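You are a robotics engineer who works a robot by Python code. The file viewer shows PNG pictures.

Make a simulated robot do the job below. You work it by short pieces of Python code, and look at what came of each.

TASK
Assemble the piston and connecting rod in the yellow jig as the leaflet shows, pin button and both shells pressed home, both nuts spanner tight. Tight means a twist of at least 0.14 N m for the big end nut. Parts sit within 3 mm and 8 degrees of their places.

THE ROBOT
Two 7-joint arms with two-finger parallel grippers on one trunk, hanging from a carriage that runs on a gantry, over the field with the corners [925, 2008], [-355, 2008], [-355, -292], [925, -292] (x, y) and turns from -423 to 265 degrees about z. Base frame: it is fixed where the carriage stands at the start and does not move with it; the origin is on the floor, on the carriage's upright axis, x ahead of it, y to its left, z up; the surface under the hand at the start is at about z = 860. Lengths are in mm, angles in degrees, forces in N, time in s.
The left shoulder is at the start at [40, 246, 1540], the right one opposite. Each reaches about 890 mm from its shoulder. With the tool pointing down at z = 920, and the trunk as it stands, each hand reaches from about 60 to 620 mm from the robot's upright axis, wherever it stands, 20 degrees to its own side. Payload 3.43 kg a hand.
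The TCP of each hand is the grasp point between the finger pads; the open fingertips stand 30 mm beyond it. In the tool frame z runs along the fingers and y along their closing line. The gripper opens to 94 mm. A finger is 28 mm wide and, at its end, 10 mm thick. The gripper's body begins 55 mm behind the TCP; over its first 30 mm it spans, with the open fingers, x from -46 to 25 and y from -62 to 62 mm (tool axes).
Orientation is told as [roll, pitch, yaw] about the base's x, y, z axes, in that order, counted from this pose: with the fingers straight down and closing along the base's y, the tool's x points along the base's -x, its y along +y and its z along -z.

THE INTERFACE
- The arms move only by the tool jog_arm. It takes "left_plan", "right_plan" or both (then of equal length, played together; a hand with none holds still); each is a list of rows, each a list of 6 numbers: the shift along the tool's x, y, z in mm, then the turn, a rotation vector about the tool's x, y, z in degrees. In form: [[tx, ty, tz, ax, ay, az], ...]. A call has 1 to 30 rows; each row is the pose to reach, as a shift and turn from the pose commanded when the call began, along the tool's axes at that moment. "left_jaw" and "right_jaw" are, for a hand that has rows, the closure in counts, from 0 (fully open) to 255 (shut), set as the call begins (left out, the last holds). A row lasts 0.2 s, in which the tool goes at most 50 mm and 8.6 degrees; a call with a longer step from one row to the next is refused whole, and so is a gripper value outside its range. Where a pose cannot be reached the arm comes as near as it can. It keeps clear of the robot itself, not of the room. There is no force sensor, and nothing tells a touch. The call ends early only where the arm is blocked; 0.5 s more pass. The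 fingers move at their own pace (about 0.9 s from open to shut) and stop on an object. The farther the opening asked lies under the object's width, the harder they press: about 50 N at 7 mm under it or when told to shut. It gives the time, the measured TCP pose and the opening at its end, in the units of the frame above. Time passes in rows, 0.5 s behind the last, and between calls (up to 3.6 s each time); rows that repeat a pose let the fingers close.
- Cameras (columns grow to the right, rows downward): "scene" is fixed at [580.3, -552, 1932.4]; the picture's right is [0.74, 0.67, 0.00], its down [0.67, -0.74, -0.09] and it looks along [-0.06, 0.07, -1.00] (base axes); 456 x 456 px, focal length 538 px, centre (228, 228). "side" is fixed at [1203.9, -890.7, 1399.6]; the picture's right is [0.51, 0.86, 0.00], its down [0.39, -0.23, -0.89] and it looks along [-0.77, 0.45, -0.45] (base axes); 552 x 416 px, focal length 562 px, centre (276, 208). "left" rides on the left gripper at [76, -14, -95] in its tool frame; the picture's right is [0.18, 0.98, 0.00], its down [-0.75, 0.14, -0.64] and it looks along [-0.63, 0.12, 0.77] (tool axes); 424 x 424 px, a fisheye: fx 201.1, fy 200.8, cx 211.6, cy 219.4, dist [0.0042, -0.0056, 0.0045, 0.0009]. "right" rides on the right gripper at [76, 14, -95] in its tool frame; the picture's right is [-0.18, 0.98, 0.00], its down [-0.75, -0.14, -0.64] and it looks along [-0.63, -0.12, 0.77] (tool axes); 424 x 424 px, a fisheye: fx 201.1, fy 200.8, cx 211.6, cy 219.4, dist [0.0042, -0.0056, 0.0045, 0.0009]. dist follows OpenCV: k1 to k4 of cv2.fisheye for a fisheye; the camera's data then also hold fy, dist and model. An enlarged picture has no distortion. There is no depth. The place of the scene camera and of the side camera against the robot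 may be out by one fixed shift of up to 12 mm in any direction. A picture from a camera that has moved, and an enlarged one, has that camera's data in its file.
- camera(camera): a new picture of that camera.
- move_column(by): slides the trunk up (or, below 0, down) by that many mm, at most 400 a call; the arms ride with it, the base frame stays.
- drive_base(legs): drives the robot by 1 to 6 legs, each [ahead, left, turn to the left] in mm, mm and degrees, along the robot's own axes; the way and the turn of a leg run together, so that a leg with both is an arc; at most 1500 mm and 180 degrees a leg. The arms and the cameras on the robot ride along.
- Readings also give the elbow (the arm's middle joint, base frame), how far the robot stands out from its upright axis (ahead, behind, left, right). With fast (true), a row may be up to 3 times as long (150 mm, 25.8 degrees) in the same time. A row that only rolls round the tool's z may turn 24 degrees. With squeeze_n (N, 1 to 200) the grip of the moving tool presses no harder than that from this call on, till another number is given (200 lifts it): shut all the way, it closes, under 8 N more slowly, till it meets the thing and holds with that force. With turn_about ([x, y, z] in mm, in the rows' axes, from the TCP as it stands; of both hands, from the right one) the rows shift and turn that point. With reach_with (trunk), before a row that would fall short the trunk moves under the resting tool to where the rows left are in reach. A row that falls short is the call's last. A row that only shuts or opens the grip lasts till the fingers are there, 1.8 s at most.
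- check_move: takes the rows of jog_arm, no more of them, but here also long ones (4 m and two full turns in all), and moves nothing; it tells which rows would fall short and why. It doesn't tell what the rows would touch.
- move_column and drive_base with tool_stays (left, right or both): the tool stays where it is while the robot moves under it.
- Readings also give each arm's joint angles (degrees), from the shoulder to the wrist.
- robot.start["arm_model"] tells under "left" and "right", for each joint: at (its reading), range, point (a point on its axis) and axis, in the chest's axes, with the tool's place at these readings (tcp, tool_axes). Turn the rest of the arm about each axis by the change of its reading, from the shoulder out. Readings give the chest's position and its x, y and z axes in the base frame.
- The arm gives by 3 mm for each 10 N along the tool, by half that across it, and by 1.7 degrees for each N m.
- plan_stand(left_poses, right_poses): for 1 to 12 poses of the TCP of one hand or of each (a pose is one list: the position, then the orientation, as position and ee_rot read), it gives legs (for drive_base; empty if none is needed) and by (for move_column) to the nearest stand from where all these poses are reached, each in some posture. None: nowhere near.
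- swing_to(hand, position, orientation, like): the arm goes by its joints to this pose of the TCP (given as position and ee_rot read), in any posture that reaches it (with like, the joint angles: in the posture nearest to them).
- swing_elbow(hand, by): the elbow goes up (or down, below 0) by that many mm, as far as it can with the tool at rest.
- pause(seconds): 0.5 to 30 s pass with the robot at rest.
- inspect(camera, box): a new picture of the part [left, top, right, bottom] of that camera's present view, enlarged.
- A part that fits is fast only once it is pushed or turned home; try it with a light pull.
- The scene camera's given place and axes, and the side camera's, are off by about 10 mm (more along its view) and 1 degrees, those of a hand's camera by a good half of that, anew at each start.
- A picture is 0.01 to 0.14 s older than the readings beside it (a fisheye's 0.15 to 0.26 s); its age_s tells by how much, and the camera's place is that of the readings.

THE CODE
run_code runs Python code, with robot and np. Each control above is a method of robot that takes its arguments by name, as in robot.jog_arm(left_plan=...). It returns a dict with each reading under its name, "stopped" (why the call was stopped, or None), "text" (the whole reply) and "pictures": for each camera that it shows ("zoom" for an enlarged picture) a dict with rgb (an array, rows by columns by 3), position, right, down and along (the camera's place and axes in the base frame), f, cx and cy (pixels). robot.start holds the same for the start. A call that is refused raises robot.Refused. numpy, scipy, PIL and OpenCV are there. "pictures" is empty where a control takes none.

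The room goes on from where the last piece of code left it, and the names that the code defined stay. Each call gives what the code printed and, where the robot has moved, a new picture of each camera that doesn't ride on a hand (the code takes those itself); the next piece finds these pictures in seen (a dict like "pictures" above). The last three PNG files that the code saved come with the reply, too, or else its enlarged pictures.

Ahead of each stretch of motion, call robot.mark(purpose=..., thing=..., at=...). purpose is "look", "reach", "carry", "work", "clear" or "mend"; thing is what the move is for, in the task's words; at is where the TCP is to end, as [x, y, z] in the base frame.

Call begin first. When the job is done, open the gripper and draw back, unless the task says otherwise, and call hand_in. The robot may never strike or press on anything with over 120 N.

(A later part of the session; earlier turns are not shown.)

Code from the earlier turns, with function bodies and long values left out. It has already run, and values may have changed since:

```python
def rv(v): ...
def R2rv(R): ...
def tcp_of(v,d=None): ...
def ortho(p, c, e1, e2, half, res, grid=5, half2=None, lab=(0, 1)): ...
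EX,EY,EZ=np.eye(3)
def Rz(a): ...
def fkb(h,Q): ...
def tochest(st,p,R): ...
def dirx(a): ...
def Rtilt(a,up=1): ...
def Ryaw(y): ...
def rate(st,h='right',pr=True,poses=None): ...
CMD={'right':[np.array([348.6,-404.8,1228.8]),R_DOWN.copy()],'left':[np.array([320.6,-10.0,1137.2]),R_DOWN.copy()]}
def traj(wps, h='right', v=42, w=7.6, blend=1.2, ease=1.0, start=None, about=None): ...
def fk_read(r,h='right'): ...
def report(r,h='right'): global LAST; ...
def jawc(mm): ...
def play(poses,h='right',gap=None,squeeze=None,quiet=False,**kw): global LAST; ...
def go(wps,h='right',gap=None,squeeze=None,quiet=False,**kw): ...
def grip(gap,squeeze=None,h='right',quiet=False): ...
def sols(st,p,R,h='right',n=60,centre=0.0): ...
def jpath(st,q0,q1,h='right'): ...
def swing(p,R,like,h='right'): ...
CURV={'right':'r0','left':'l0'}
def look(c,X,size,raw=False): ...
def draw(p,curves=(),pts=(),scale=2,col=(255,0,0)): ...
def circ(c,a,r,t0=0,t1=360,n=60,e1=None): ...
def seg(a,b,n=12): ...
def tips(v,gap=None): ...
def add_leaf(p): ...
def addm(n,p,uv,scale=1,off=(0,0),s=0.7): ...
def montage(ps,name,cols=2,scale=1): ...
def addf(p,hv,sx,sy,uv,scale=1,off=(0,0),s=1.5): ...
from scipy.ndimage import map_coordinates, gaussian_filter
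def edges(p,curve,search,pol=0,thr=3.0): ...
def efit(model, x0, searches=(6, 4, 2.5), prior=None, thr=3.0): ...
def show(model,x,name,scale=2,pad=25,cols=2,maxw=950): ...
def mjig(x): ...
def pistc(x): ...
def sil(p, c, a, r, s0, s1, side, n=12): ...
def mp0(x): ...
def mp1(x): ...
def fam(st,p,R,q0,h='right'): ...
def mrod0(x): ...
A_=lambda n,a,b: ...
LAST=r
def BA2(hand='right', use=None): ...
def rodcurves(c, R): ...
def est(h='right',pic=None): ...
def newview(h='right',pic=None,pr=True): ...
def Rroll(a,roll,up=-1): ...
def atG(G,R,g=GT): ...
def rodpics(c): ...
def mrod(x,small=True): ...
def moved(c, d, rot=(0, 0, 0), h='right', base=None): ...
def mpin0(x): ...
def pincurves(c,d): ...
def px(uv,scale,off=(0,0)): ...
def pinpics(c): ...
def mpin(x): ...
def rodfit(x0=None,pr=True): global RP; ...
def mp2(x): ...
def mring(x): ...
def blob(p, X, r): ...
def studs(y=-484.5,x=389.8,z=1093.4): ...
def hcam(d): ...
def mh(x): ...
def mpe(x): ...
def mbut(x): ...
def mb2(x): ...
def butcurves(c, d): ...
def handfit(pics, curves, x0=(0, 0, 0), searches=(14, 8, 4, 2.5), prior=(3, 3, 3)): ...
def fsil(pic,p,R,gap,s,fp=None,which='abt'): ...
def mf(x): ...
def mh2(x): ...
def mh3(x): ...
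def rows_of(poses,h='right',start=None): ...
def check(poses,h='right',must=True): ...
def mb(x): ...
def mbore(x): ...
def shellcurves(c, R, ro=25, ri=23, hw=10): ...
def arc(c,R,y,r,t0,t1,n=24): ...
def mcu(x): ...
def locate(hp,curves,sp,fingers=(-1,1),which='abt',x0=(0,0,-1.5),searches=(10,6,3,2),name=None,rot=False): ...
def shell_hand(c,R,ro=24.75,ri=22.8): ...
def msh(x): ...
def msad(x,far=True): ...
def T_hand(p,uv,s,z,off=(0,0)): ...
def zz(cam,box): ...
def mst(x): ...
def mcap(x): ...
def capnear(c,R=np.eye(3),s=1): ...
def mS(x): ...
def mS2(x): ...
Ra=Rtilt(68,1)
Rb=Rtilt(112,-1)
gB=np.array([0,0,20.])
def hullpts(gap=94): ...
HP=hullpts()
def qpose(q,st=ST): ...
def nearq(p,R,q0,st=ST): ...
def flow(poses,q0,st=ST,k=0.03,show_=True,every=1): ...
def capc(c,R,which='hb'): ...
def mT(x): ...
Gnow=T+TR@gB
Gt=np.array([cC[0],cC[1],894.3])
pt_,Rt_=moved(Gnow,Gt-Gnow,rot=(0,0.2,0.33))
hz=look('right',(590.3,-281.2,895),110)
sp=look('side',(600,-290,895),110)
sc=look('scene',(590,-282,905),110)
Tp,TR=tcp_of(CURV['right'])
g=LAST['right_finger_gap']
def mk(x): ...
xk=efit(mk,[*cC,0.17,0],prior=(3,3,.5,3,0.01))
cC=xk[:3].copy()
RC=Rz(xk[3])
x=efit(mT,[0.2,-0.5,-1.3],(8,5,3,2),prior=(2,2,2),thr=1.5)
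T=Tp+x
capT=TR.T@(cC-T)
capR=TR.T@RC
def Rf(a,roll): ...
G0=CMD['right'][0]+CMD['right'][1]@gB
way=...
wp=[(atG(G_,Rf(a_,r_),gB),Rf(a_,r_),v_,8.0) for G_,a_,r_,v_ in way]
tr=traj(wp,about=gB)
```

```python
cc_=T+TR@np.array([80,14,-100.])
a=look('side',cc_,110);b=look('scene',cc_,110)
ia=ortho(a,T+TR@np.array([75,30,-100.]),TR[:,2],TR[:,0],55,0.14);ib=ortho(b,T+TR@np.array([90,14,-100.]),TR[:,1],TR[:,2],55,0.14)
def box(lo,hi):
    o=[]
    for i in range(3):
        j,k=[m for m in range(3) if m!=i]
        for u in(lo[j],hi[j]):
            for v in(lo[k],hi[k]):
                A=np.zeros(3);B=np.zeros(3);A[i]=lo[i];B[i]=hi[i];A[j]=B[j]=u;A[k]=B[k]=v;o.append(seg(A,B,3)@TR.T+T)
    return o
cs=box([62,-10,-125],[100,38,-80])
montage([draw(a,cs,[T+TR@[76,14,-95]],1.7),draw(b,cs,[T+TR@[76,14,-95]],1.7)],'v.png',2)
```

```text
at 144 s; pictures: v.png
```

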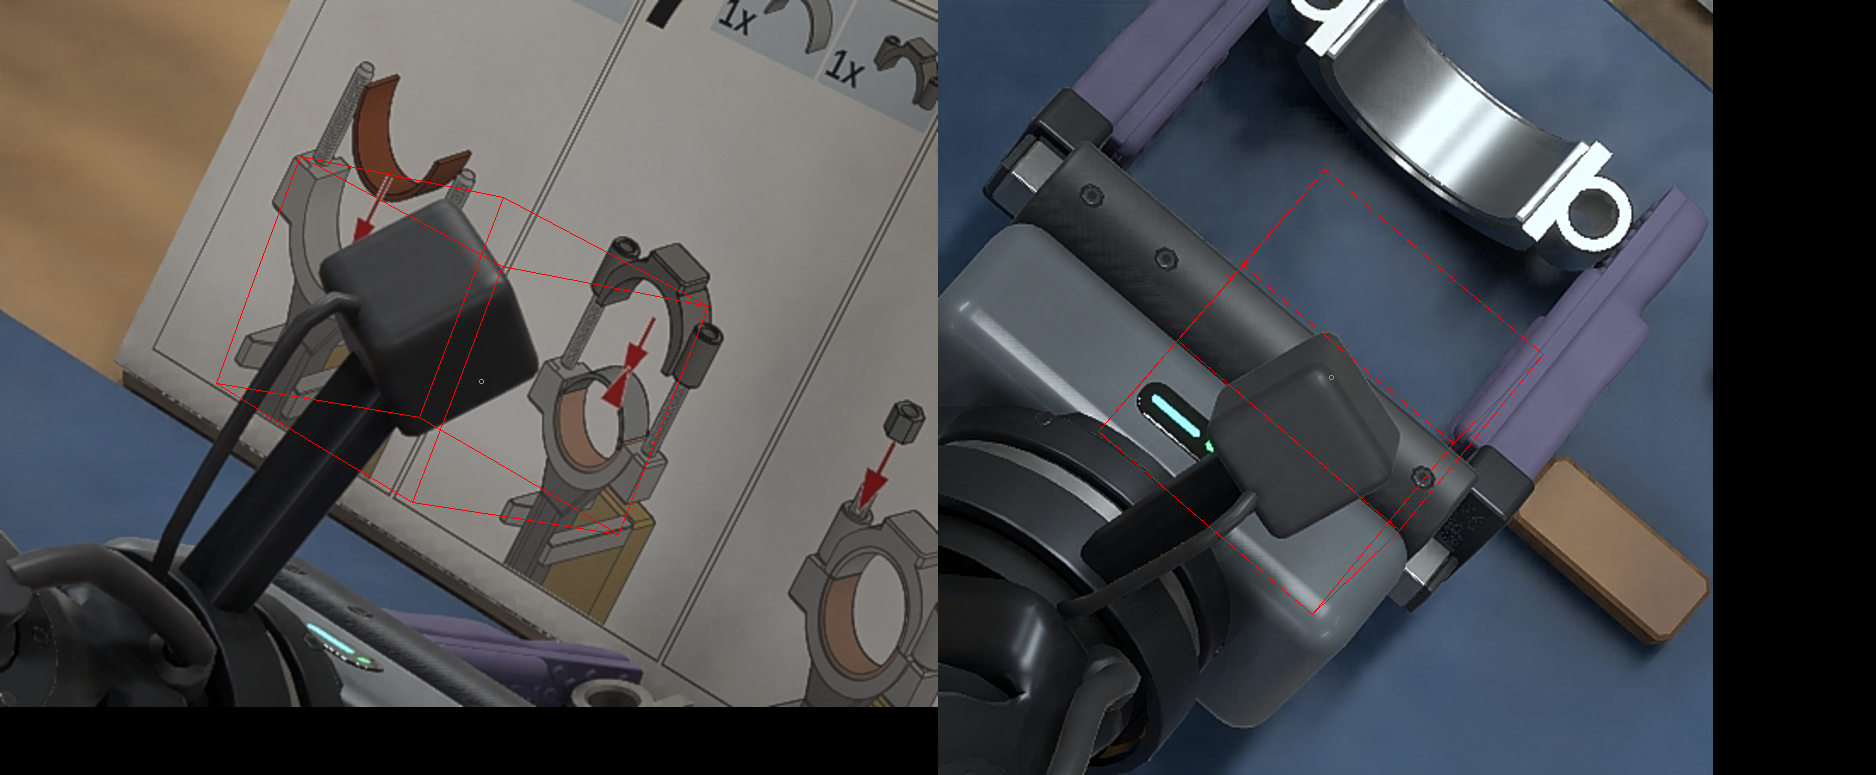

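```python
way=[(G0+[0,-3,16],68,0,16),(G0+[-2,-40,70],72,8,38),((565,-420,1030),84,62,42),((515,-515,1085),98,120,42),((440,-528,1118),110,172,42),((398,-510,1121),112,180,32),((389.3,-488,1119),112,180,18),((389.3,-486,1115),112,180,4)]
wp=[(atG(G_,Rf(a_,r_),gB),Rf(a_,r_),v_,8.0) for G_,a_,r_,v_ in way]
tr=traj(wp,about=gB);print(len(tr))
robot.mark(purpose='carry',thing='cap',at=[float(v) for v in atG([389.3,-485.3,1072],Rb,gB)])
play(tr)
hp=newview();X_=(389.3,-486.2,1098);hz=look('right',X_,110);sp=look('side',X_,110);sc=look('scene',X_,110)
montage([hp,hz,sp,sc],'v.png',2,1.7)
```

```text
29
t 149.9 stop None cmd [ 389.3  -504.54 1107.51] read-cmd [-0.5   0.74 -0.31] fk-cmd [-0.75  1.61  0.66] rot [-0.1  -0.07 -0.01] gap 82.0
   q [-26.4, 49.8, -52.7, 71.8, 2.3, 94.9, 6.1] elbow [360.1, -756.8, 1390.5] chest [228.2, -282.5, 1611.6]
r52 est [ 388.06 -503.61 1107.3 ] est-cmd [-1.24  0.93 -0.21] [-0.03 -0.04  0.01]
at 150 s; pictures: scene, side, v.png
```

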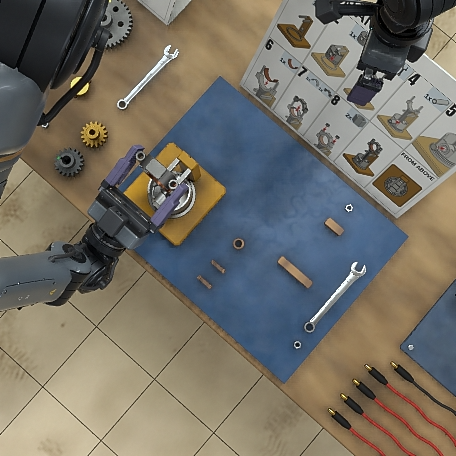

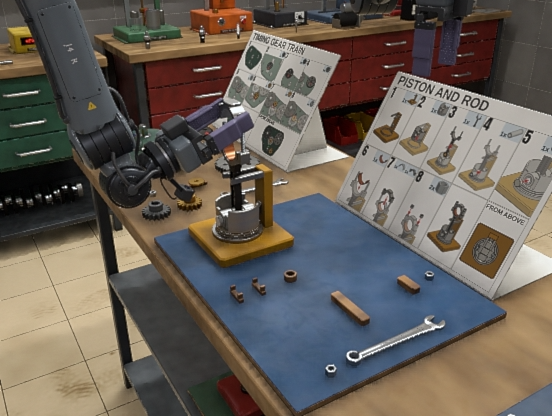

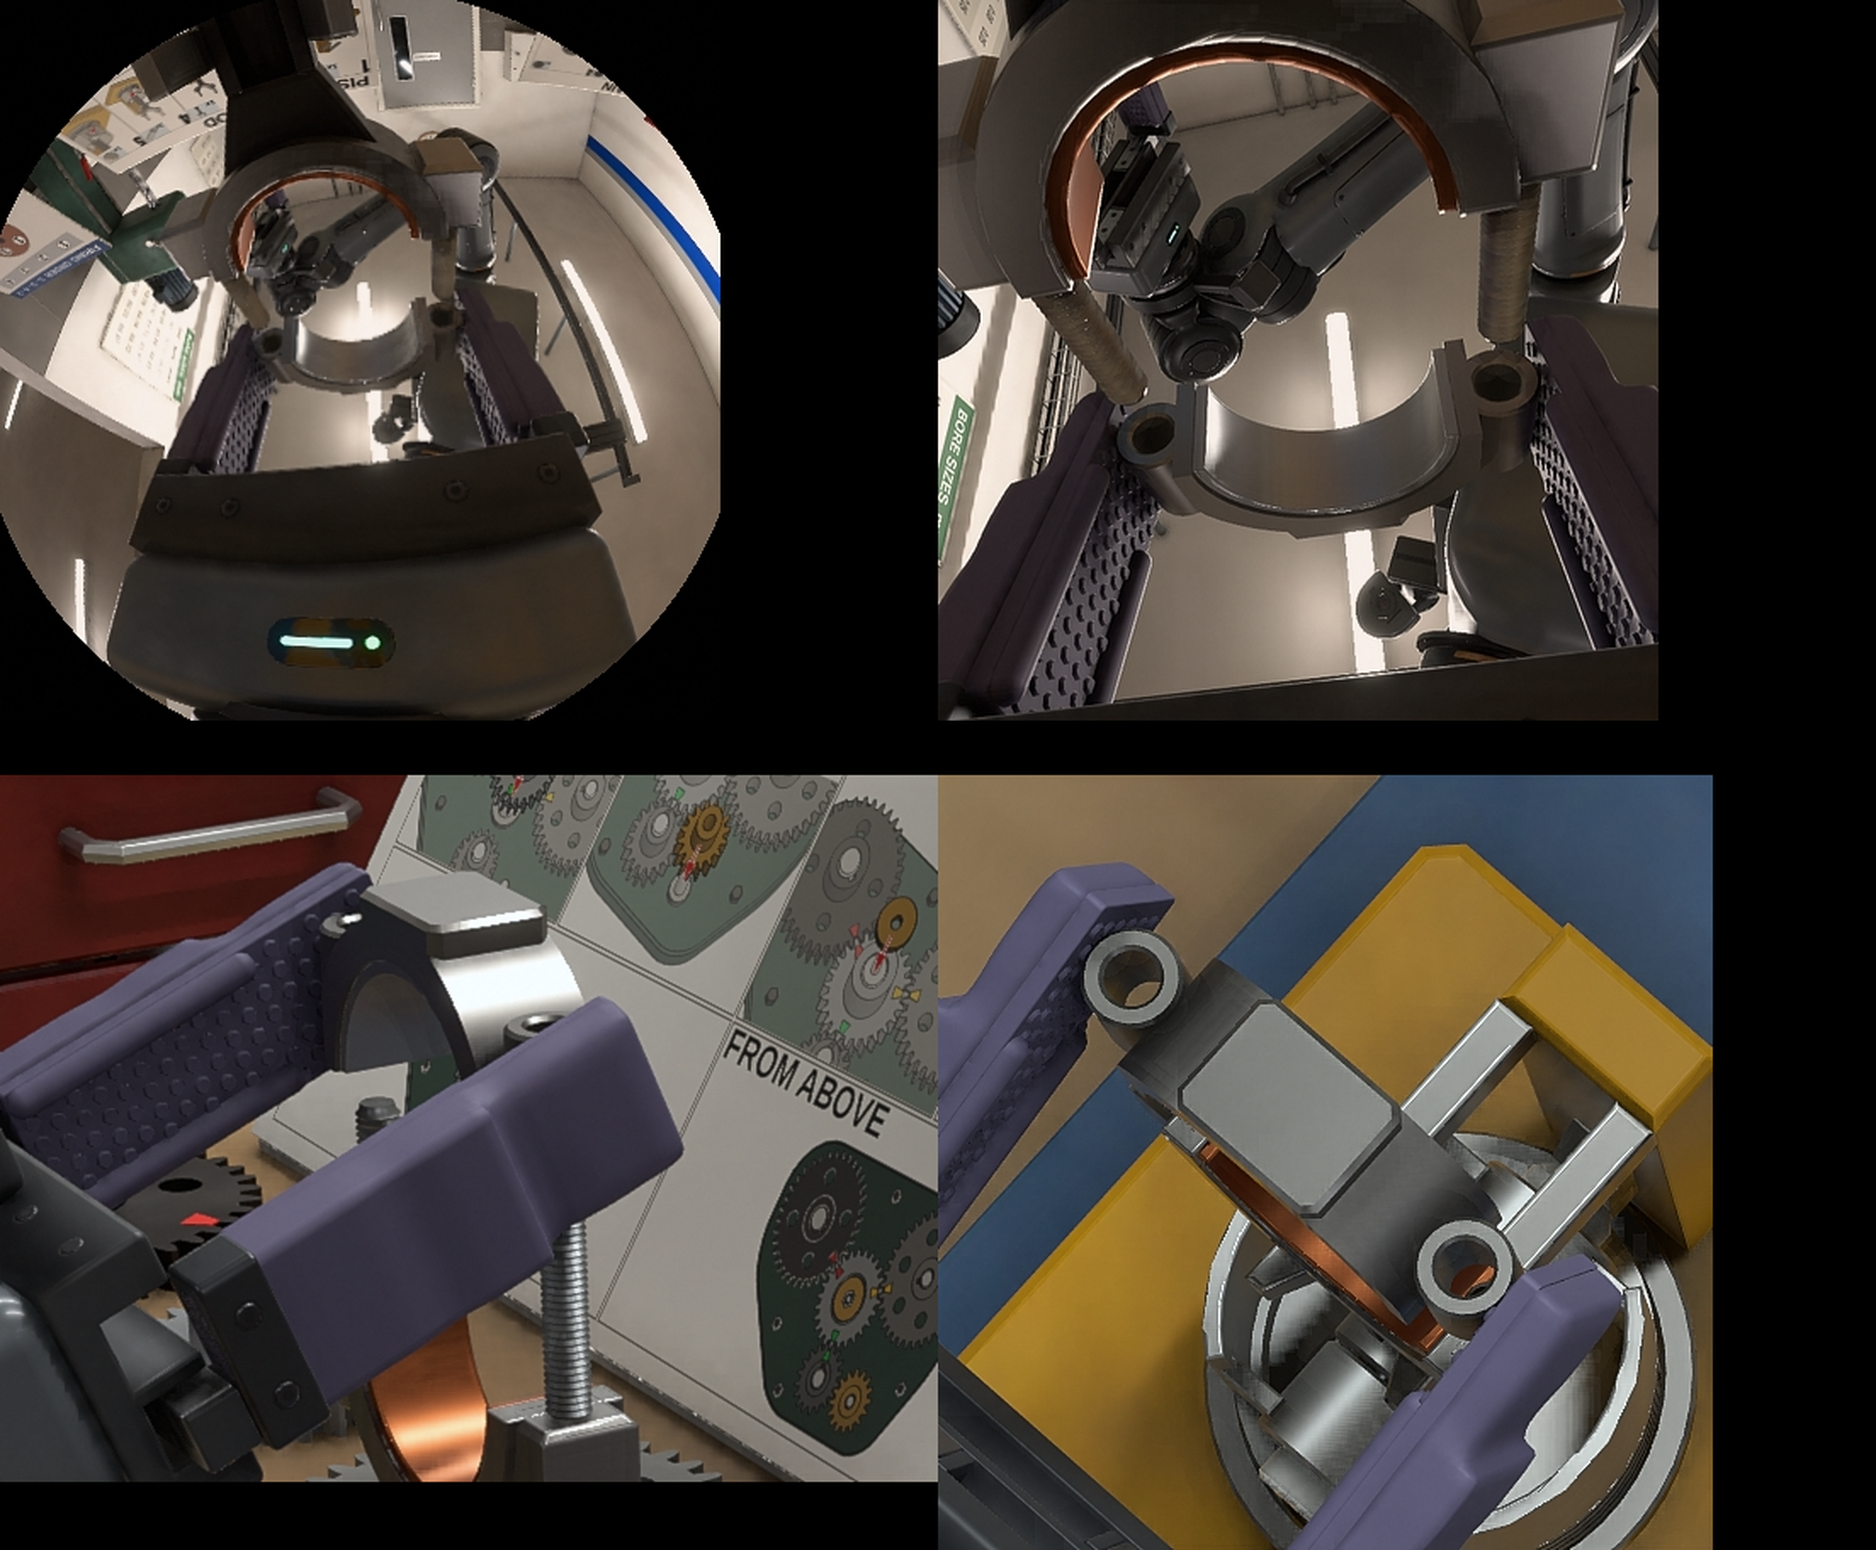

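```python
Tp,TR=tcp_of(CURV['right']);g=LAST['right_finger_gap']
hz['_g']=gaussian_filter(hz['rgb'].astype(np.float32),(0.8,0.8,0))
c_pred=Tp+TR@capT;R_pred=TR@capR@rv([0,180,0]);print(c_pred,R2rv(R_pred))
def mcs(x):
    c=x[:3];R=rv(x[3:6]);u,w,n=R.T;q=dict(hz);q['position']=hz['position']+x[6:9];s0=np.array([x[9],x[10],1093.4]);us=Rz(x[11])[:,0];o=[]
    for s in(-1,1):
        o+=[(sc,circ(c+u*s*33.68+n*x[12],n,4.86)),(sc,circ(c+u*s*33.68+n*x[12],n,7.0)),(q,circ(c+u*s*33.68,n,4.86))]
        o+=[(q,sil(q,s0+us*s*33.68,EZ,3.9,-16,-3,k)) for k in(-1,1)]
        o+=[(sc,seg(c+n*x[13]+u*s*x[14]-w*7,c+n*x[13]+u*s*x[14]+w*7)),(sc,seg(c+n*x[13]+w*s*x[15]-u*8,c+n*x[13]+w*s*x[15]+u*8))]
    o+=[(sp,sil(sp,s0+us*33.68,EZ,3.9,-32,-12,k)) for k in(-1,1)]
    o+=[(sp,sil(sp,s0-us*33.68,EZ,3.9,-7,-2,-1))]
    o+=[(sp,seg(c+n*x[13]+u*x[14]-w*7,c+n*x[13]+u*x[14]+w*7)),(sp,seg(c+n*x[13]-w*x[15]-u*8,c+n*x[13]-w*x[15]+u*8)),(sp,seg(c-u*22.8-w*9,c-u*22.8+w*4)),(sp,arc(c,R@rv([0,180,0]),-11,25.03,20,90))]
    return o
x0=np.r_[c_pred+[0.3,-0.3,-1],R2rv(R_pred),0.3,-0.3,-1,389.3,-486.2,0,20,34.3,11,10]
xx=efit(mcs,x0,(8,5,3,2),prior=[3,3,3,1,1,1,2,2,2,3,3,2,.5,1,1,1],thr=1.5);show(mcs,xx,'loc.png',maxw=650,cols=3)
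```

```text
[ 387.83 -486.05 1102.81] [0.05 0.17 0.14]
fit [ 387.28 -485.89 1102.26    0.56    0.76    0.21   -0.96   -0.52   -1.75  386.91 -485.48    0.07   20.04   33.43   13.06   10.08] sd [0.1  0.11 0.11 0.27 0.16 0.06 0.13 0.16 0.25 0.15 0.1  0.11 0.28 0.16 0.05 0.06] n 425 med 0.34
at 150 s; pictures: loc.png
```

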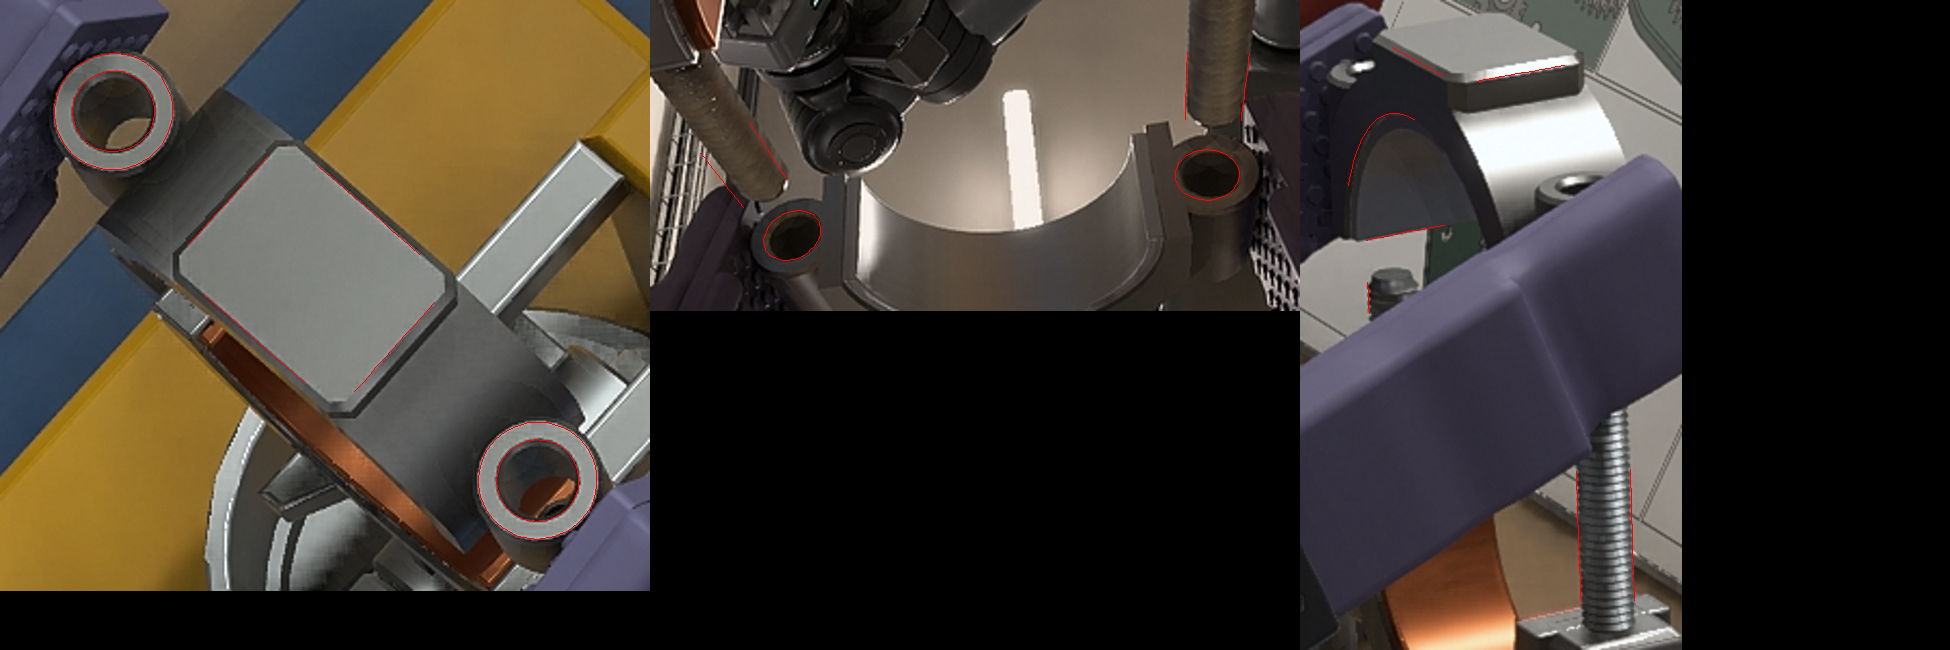

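```python
def bright(p,g=0.6):
    q=dict(p);q['rgb']=(255*(p['rgb']/255.)**g).astype(np.uint8);q.pop('_g',None);return q
hA=bright(look('right',(423,-486,1088),55));hB=bright(look('right',(355,-486,1088),55))
for q in(hA,hB): q['position']=q['position']+xx[6:9]
spA=look('side',(421,-486,1070),60);spB=look('side',(355,-486,1095),60)
a=ortho(hB,(355,-486,1086),EX,EZ,16,0.065,half2=28);b=ortho(hA,(422,-486,1086),EX,EZ,16,0.065,half2=28)
c=ortho(spB,(355,-486,1090),EX,EZ,16,0.065,half2=28);d=ortho(spA,(422,-486,1070),EX,EZ,16,0.065,half2=28)
montage([a,b,c,d],'v.png',4)
```

```text
at 150 s; pictures: v.png
```

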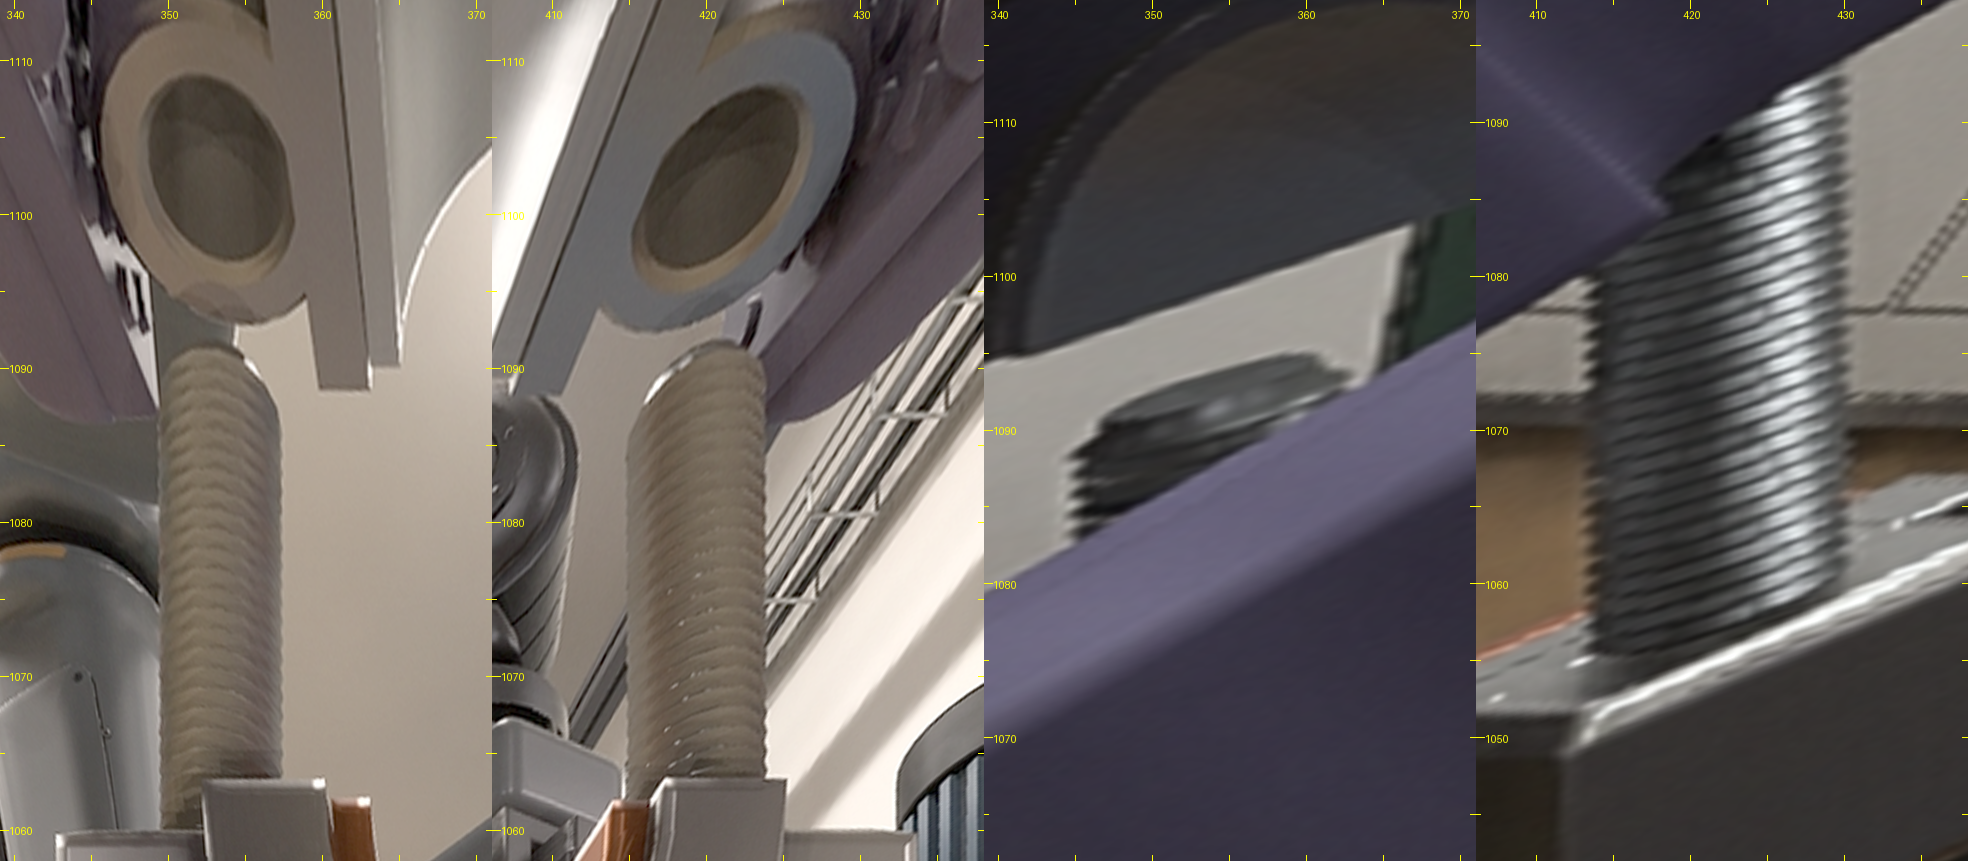

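```python
cnow=xx[:3].copy()
pt_,Rt_=moved(cnow,[-0.4,0.8,-13.5],rot=(0,-0.5,-0.1))
go([(pt_+[0,0,8],Rt_,5),(pt_,Rt_,3)])
hp=newview();X_=(387,-485.5,1090);hz=look('right',X_,100);sp=look('side',X_,100);sc=look('scene',X_,100)
montage([bright(hz),sp,sc],'v.png',3,1.2)
```

```text
t 151.1 stop None cmd [ 388.82 -503.75 1094.03] read-cmd [-1.12  0.05  4.97] fk-cmd [-0.85  0.94  3.81] rot [0.39 0.   0.11] gap 82.0
   q [-24.5, 48.1, -54.4, 68.6, 2.7, 96.5, 5.8] elbow [364.0, -748.6, 1380.7] chest [228.7, -283.1, 1610.4]
r53 est [ 387.28 -503.12 1098.48] est-cmd [-1.54  0.62  4.46] [ 0.45 -0.01  0.15]
at 151 s; pictures: scene, side, v.png
```

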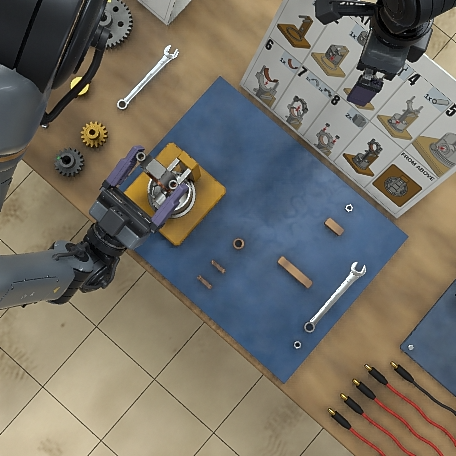

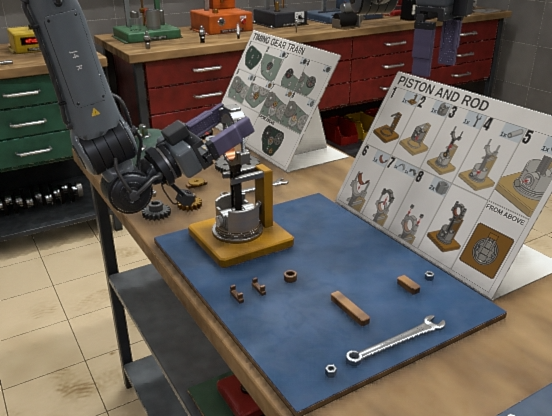

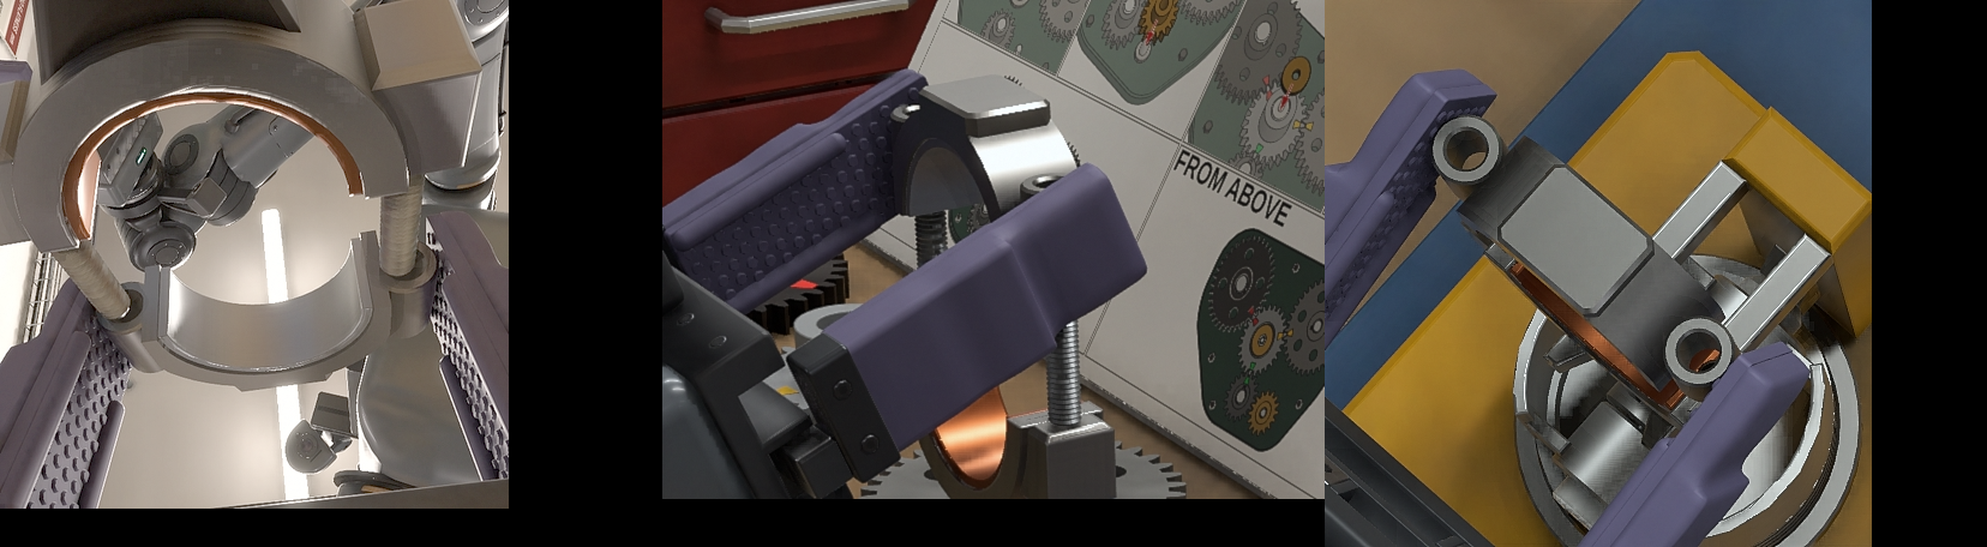

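```python
hA=bright(look('right',(421,-486,1090),40),.8);hB=bright(look('right',(353,-486,1090),40),.8)
Tp,TR=tcp_of(CURV['right'])
hz['_g']=gaussian_filter(hz['rgb'].astype(np.float32),(0.8,0.8,0))
for q in(hA,hB): q['_g']=gaussian_filter(q['rgb'].astype(np.float32),(1.2,1.2,0))
spA=look('side',(421,-486,1075),60);spB=look('side',(355,-486,1090),60)
def mcs2(x):
    c=x[:3];R=rv(x[3:6]);u,w,n=R.T;s0=np.array([x[9],x[10],1093.4]);Rs_=Rz(x[11])@rv([0,x[12],0]);us=Rs_[:,0];ns=Rs_[:,2];o=[]
    for s,h_ in((-1,hB),(1,hA)):
        q=dict(h_);q['position']=h_['position']+x[6:9]
        o+=[(sc,circ(c+u*s*33.68+n*20,n,4.86)),(sc,circ(c+u*s*33.68+n*20,n,7.0)),(q,circ(c+u*s*33.68,n,4.86,-50,50,e1=-w)),(q,circ(c+u*s*33.68,n,7.0,-30,30,e1=-w+s*u*0.7))]
        o+=[(q,sil(q,s0+us*s*33.68,ns,3.85,-22,-8,k)) for k in(-1,1)]
        o+=[(q,seg(c+u*s*25.1+w*11.1,c+u*s*28.8+w*11.1,6)),(q,seg(c+u*s*25.1-w*11.1,c+u*s*28.8-w*11.1,6)),(q,seg(c+u*s*22.8-w*8,c+u*s*22.8+w*8))]
    o+=[(spA,sil(spA,s0+us*33.68,ns,3.85,-32,-18,k)) for k in(-1,1)]
    o+=[(spB,sil(spB,s0-us*33.68,ns,3.85,-9,-4,k)) for k in(-1,1)]
    o+=[(spB,seg(c-u*22.8-w*9,c-u*22.8+w*4))]
    return o
x0=np.r_[Tp+TR@capT+[-0.5,0.1,-0.6],0.5,0,0,-0.9,-0.5,-1.5,386.5,-485.2,0,-0.9]
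x2=efit(mcs2,x0,(12,8,5,3),prior=[3,3,3,1,1,1,2,2,2,3,3,2,1],thr=1.0);show(mcs2,x2,'loc.png',maxw=640,cols=3)
for q in(hA,hB): q['position']=q['position']+x2[6:9]
a=ortho(hB,(353,-486,x2[2]),EX,EY,13,0.03);b=ortho(hA,(420,-486,x2[2]),EX,EY,13,0.03)
montage([a,b],'v.png',2)
```

```text
fit [ 386.26 -485.45 1093.42    0.66   -0.25    0.21   -0.87    0.08   -0.62  385.26 -485.99   -1.13   -6.34] sd [0.06 0.08 0.14 0.21 0.08 0.05 0.06 0.09 0.16 0.15 0.09 0.17 0.48] n 507 med 0.31
at 151 s; pictures: loc.png, v.png
```

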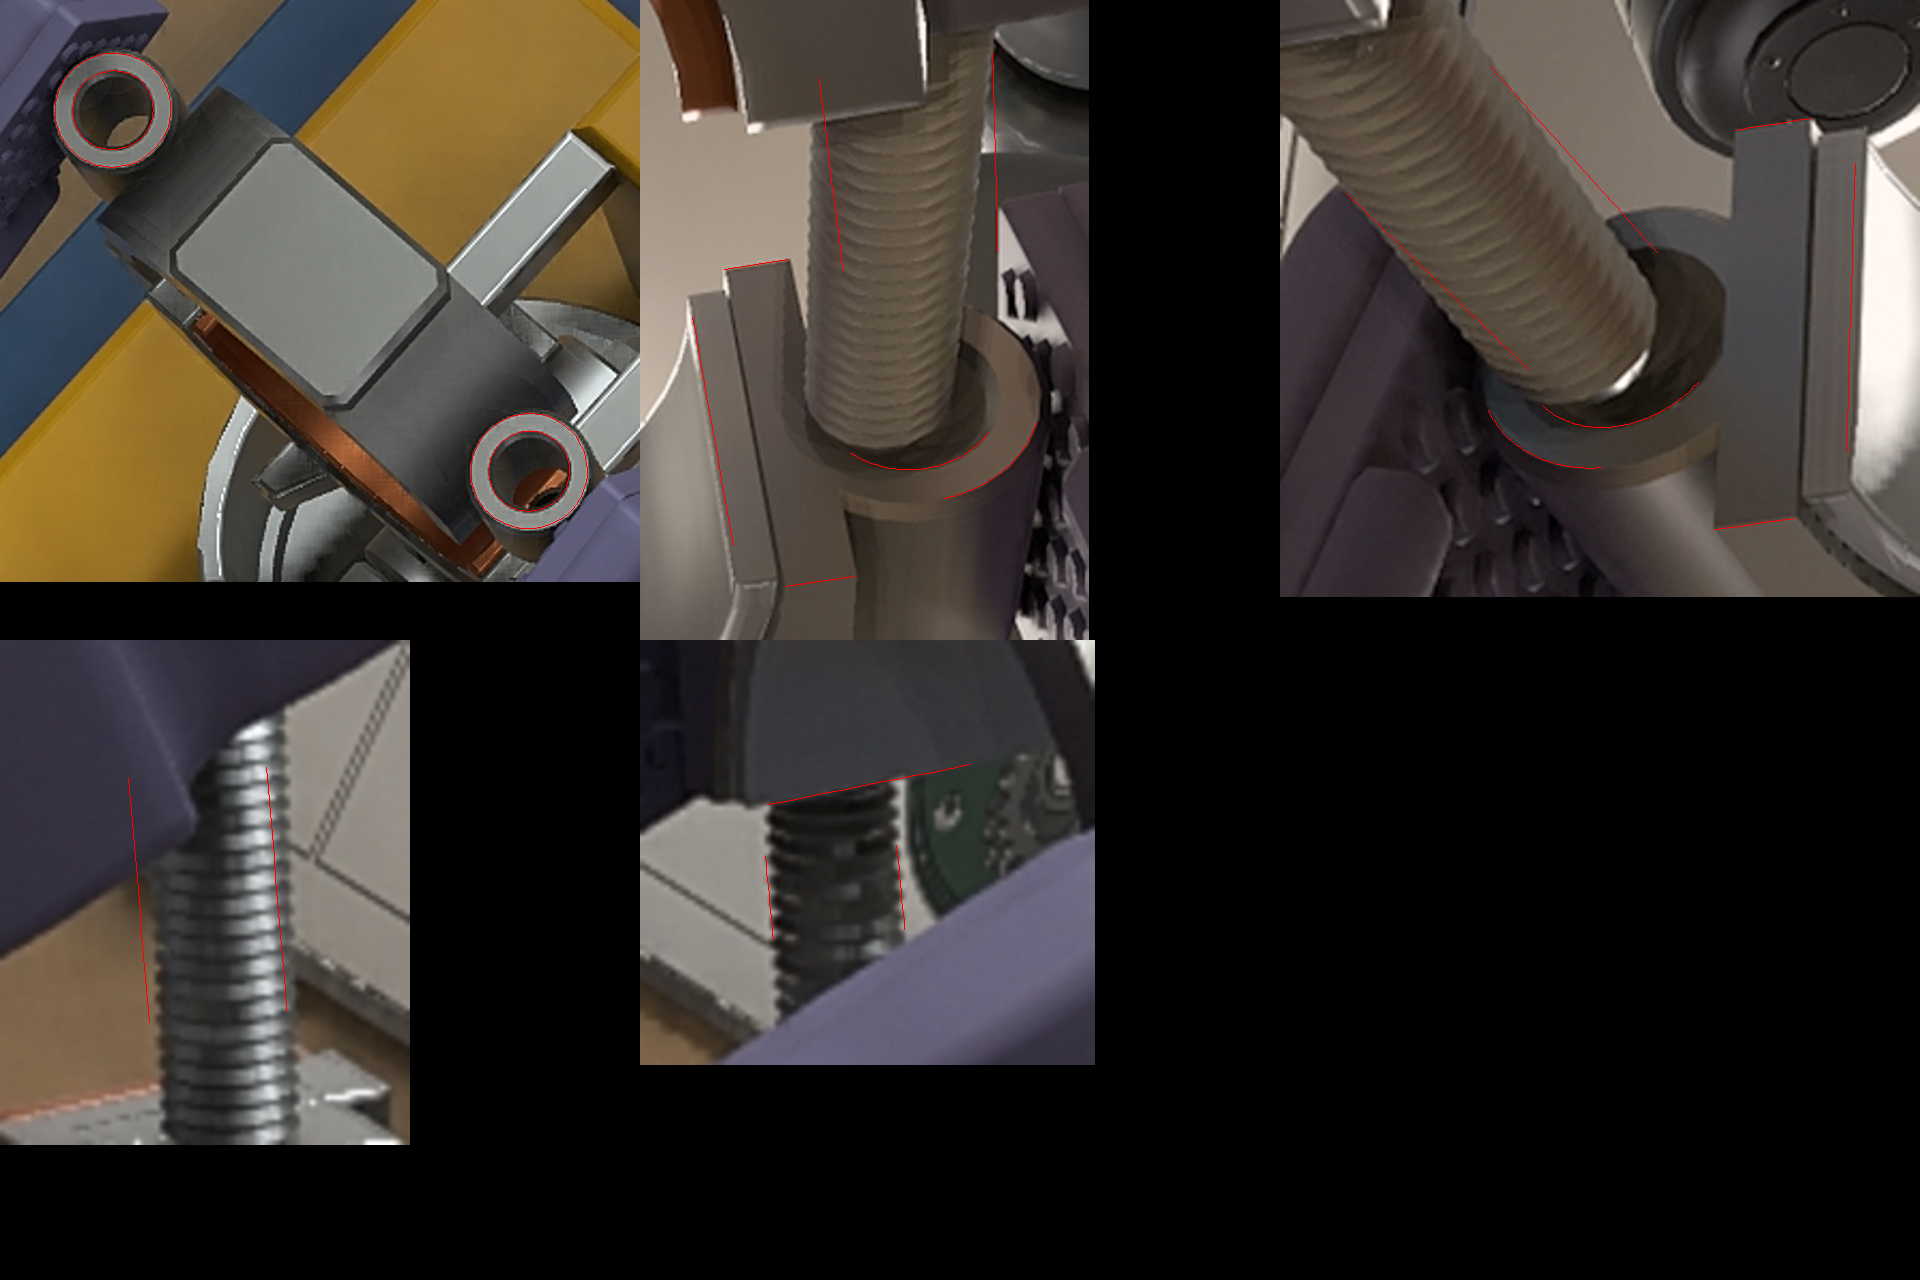

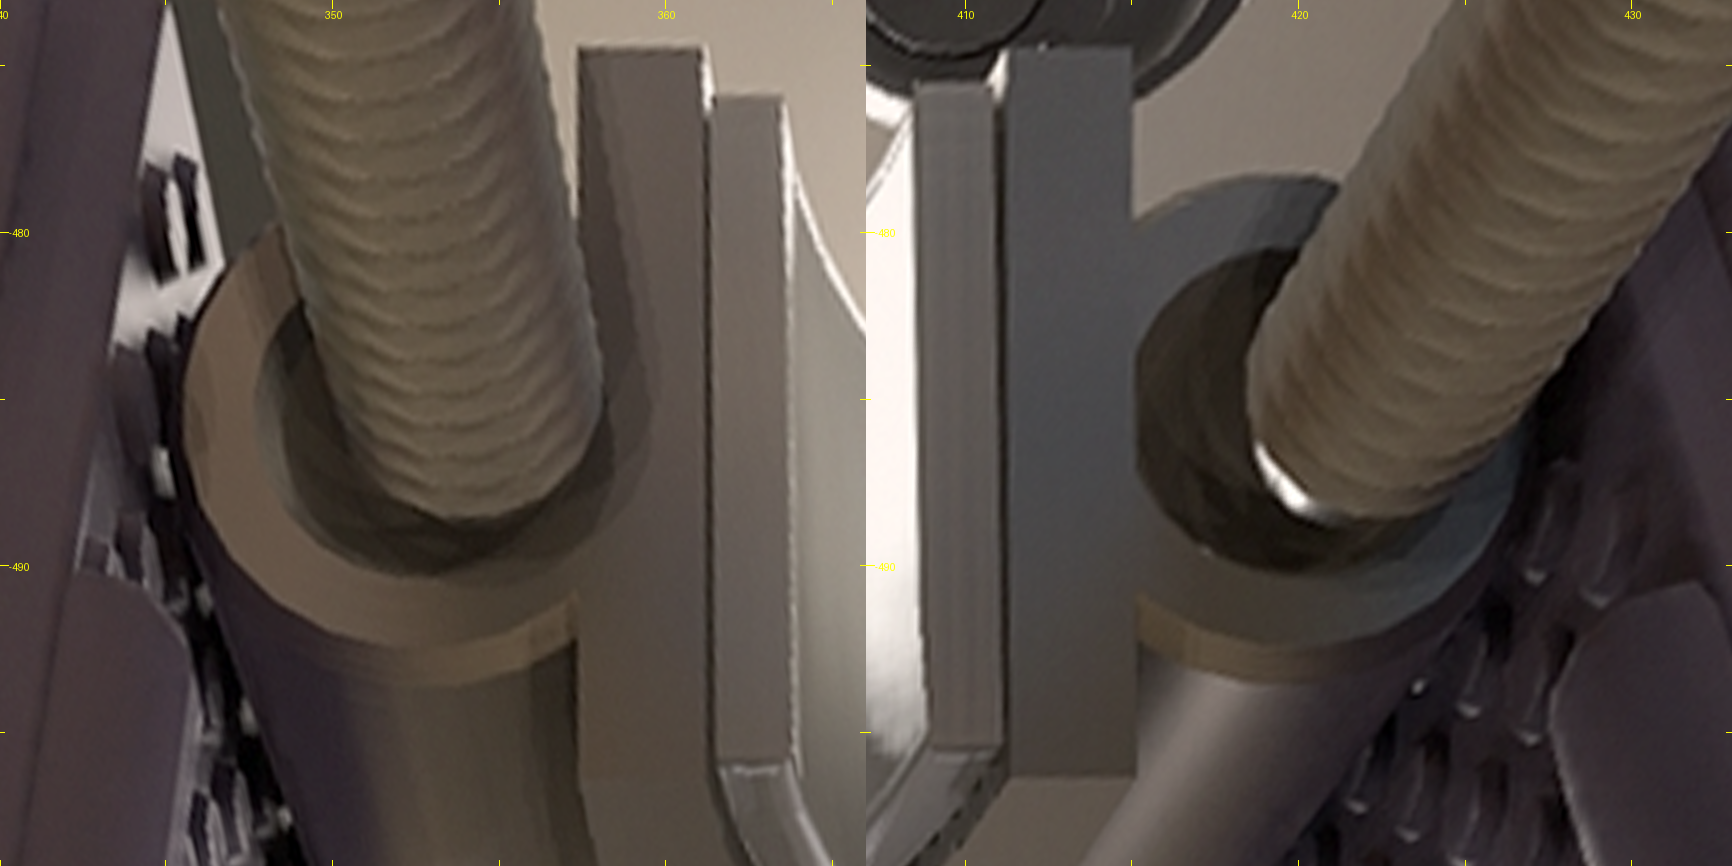

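```python
a=ortho(hB,(355,-485.4,1084),EX,EZ,16,0.065,half2=28);b=ortho(hA,(422,-485.4,1084),EX,EZ,16,0.065,half2=28)
c=ortho(spB,(355,-485.4,1084),EX,EZ,16,0.065,half2=28);d=ortho(spA,(422,-485.4,1074),EX,EZ,16,0.065,half2=28)
montage([a,b,c,d],'v.png',4)
x0=x2.copy();x0[9:13]=[388.2,-485.6,0,0]
x2=efit(mcs2,x0,(6,4,3),prior=[3,3,3,1,1,1,2,2,2,3,3,2,.3],thr=1.0)
```

```text
fit [ 386.26 -485.47 1093.41    0.59   -0.25    0.23   -0.04   -0.01    0.01  388.93 -486.3    -0.22   -0.16] sd [0.06 0.07 0.13 0.19 0.08 0.05 0.06 0.08 0.16 0.12 0.08 0.14 0.35] n 494 med 0.34
at 151 s; pictures: v.png
```

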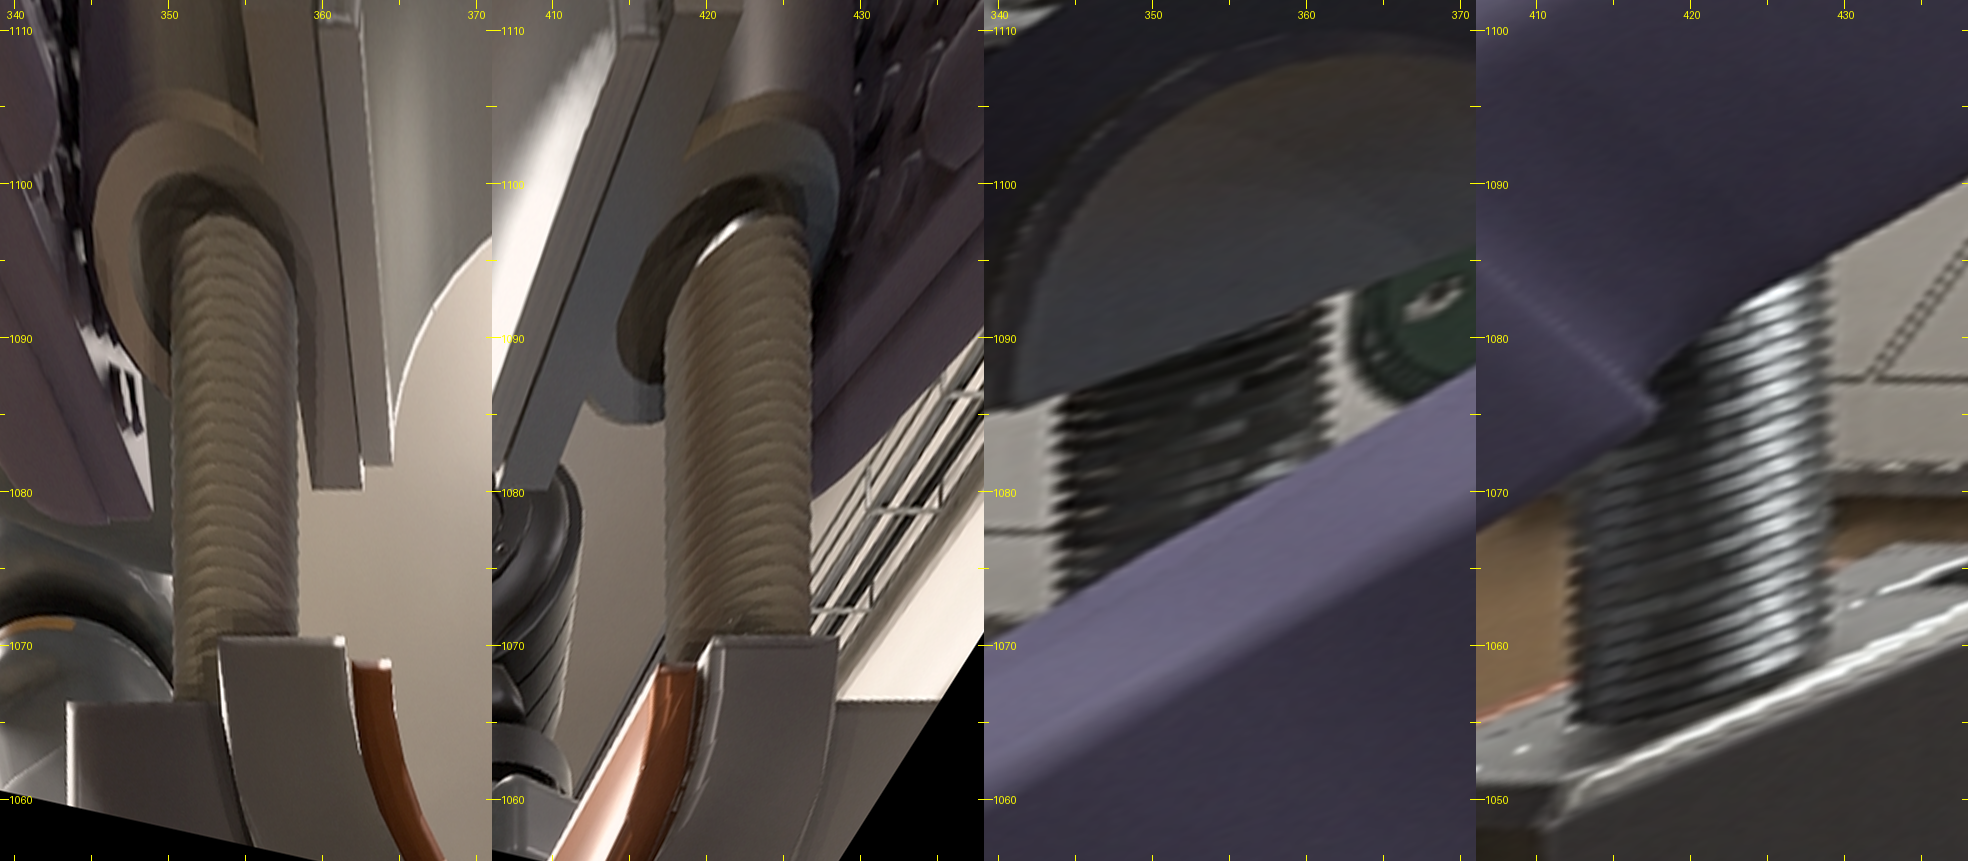

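```python
cnow=x2[:3].copy()
pt_,Rt_=moved(cnow,[1.65,-0.85,0],rot=(0,0.3,-0.2))
p0,R0_=CMD['right']
robot.mark(purpose='mend',thing='cap',at=[float(v) for v in pt_])
play([(p0+[0,0,5.5],R0_),(pt_+[0,0,6],Rt_),(pt_+[0,0,5],Rt_),(pt_+[0,0,2.5],Rt_),(pt_+[0,0,1],Rt_)])
hp=newview();X_=(387,-485.5,1090);hz=look('right',X_,100);sp=look('side',X_,100);sc=look('scene',X_,100)
montage([bright(hz,.8),sp,sc],'v.png',3,1.2)
```

```text
t 152.5 stop None cmd [ 390.41 -504.61 1095.01] read-cmd [-2.31  1.81  1.79] fk-cmd [-0.18  1.36  0.76] rot [-0.01 -0.29 -0.29] gap 82.0
   q [-24.8, 47.9, -53.6, 68.3, 2.5, 96.3, 5.8] elbow [358.5, -746.4, 1382.5] chest [228.6, -282.8, 1610.2]
r54 est [ 388.72 -503.07 1096.26] est-cmd [-1.69  1.54  1.25] [ 0.08 -0.31 -0.23]
at 152 s; pictures: scene, side, v.png
```

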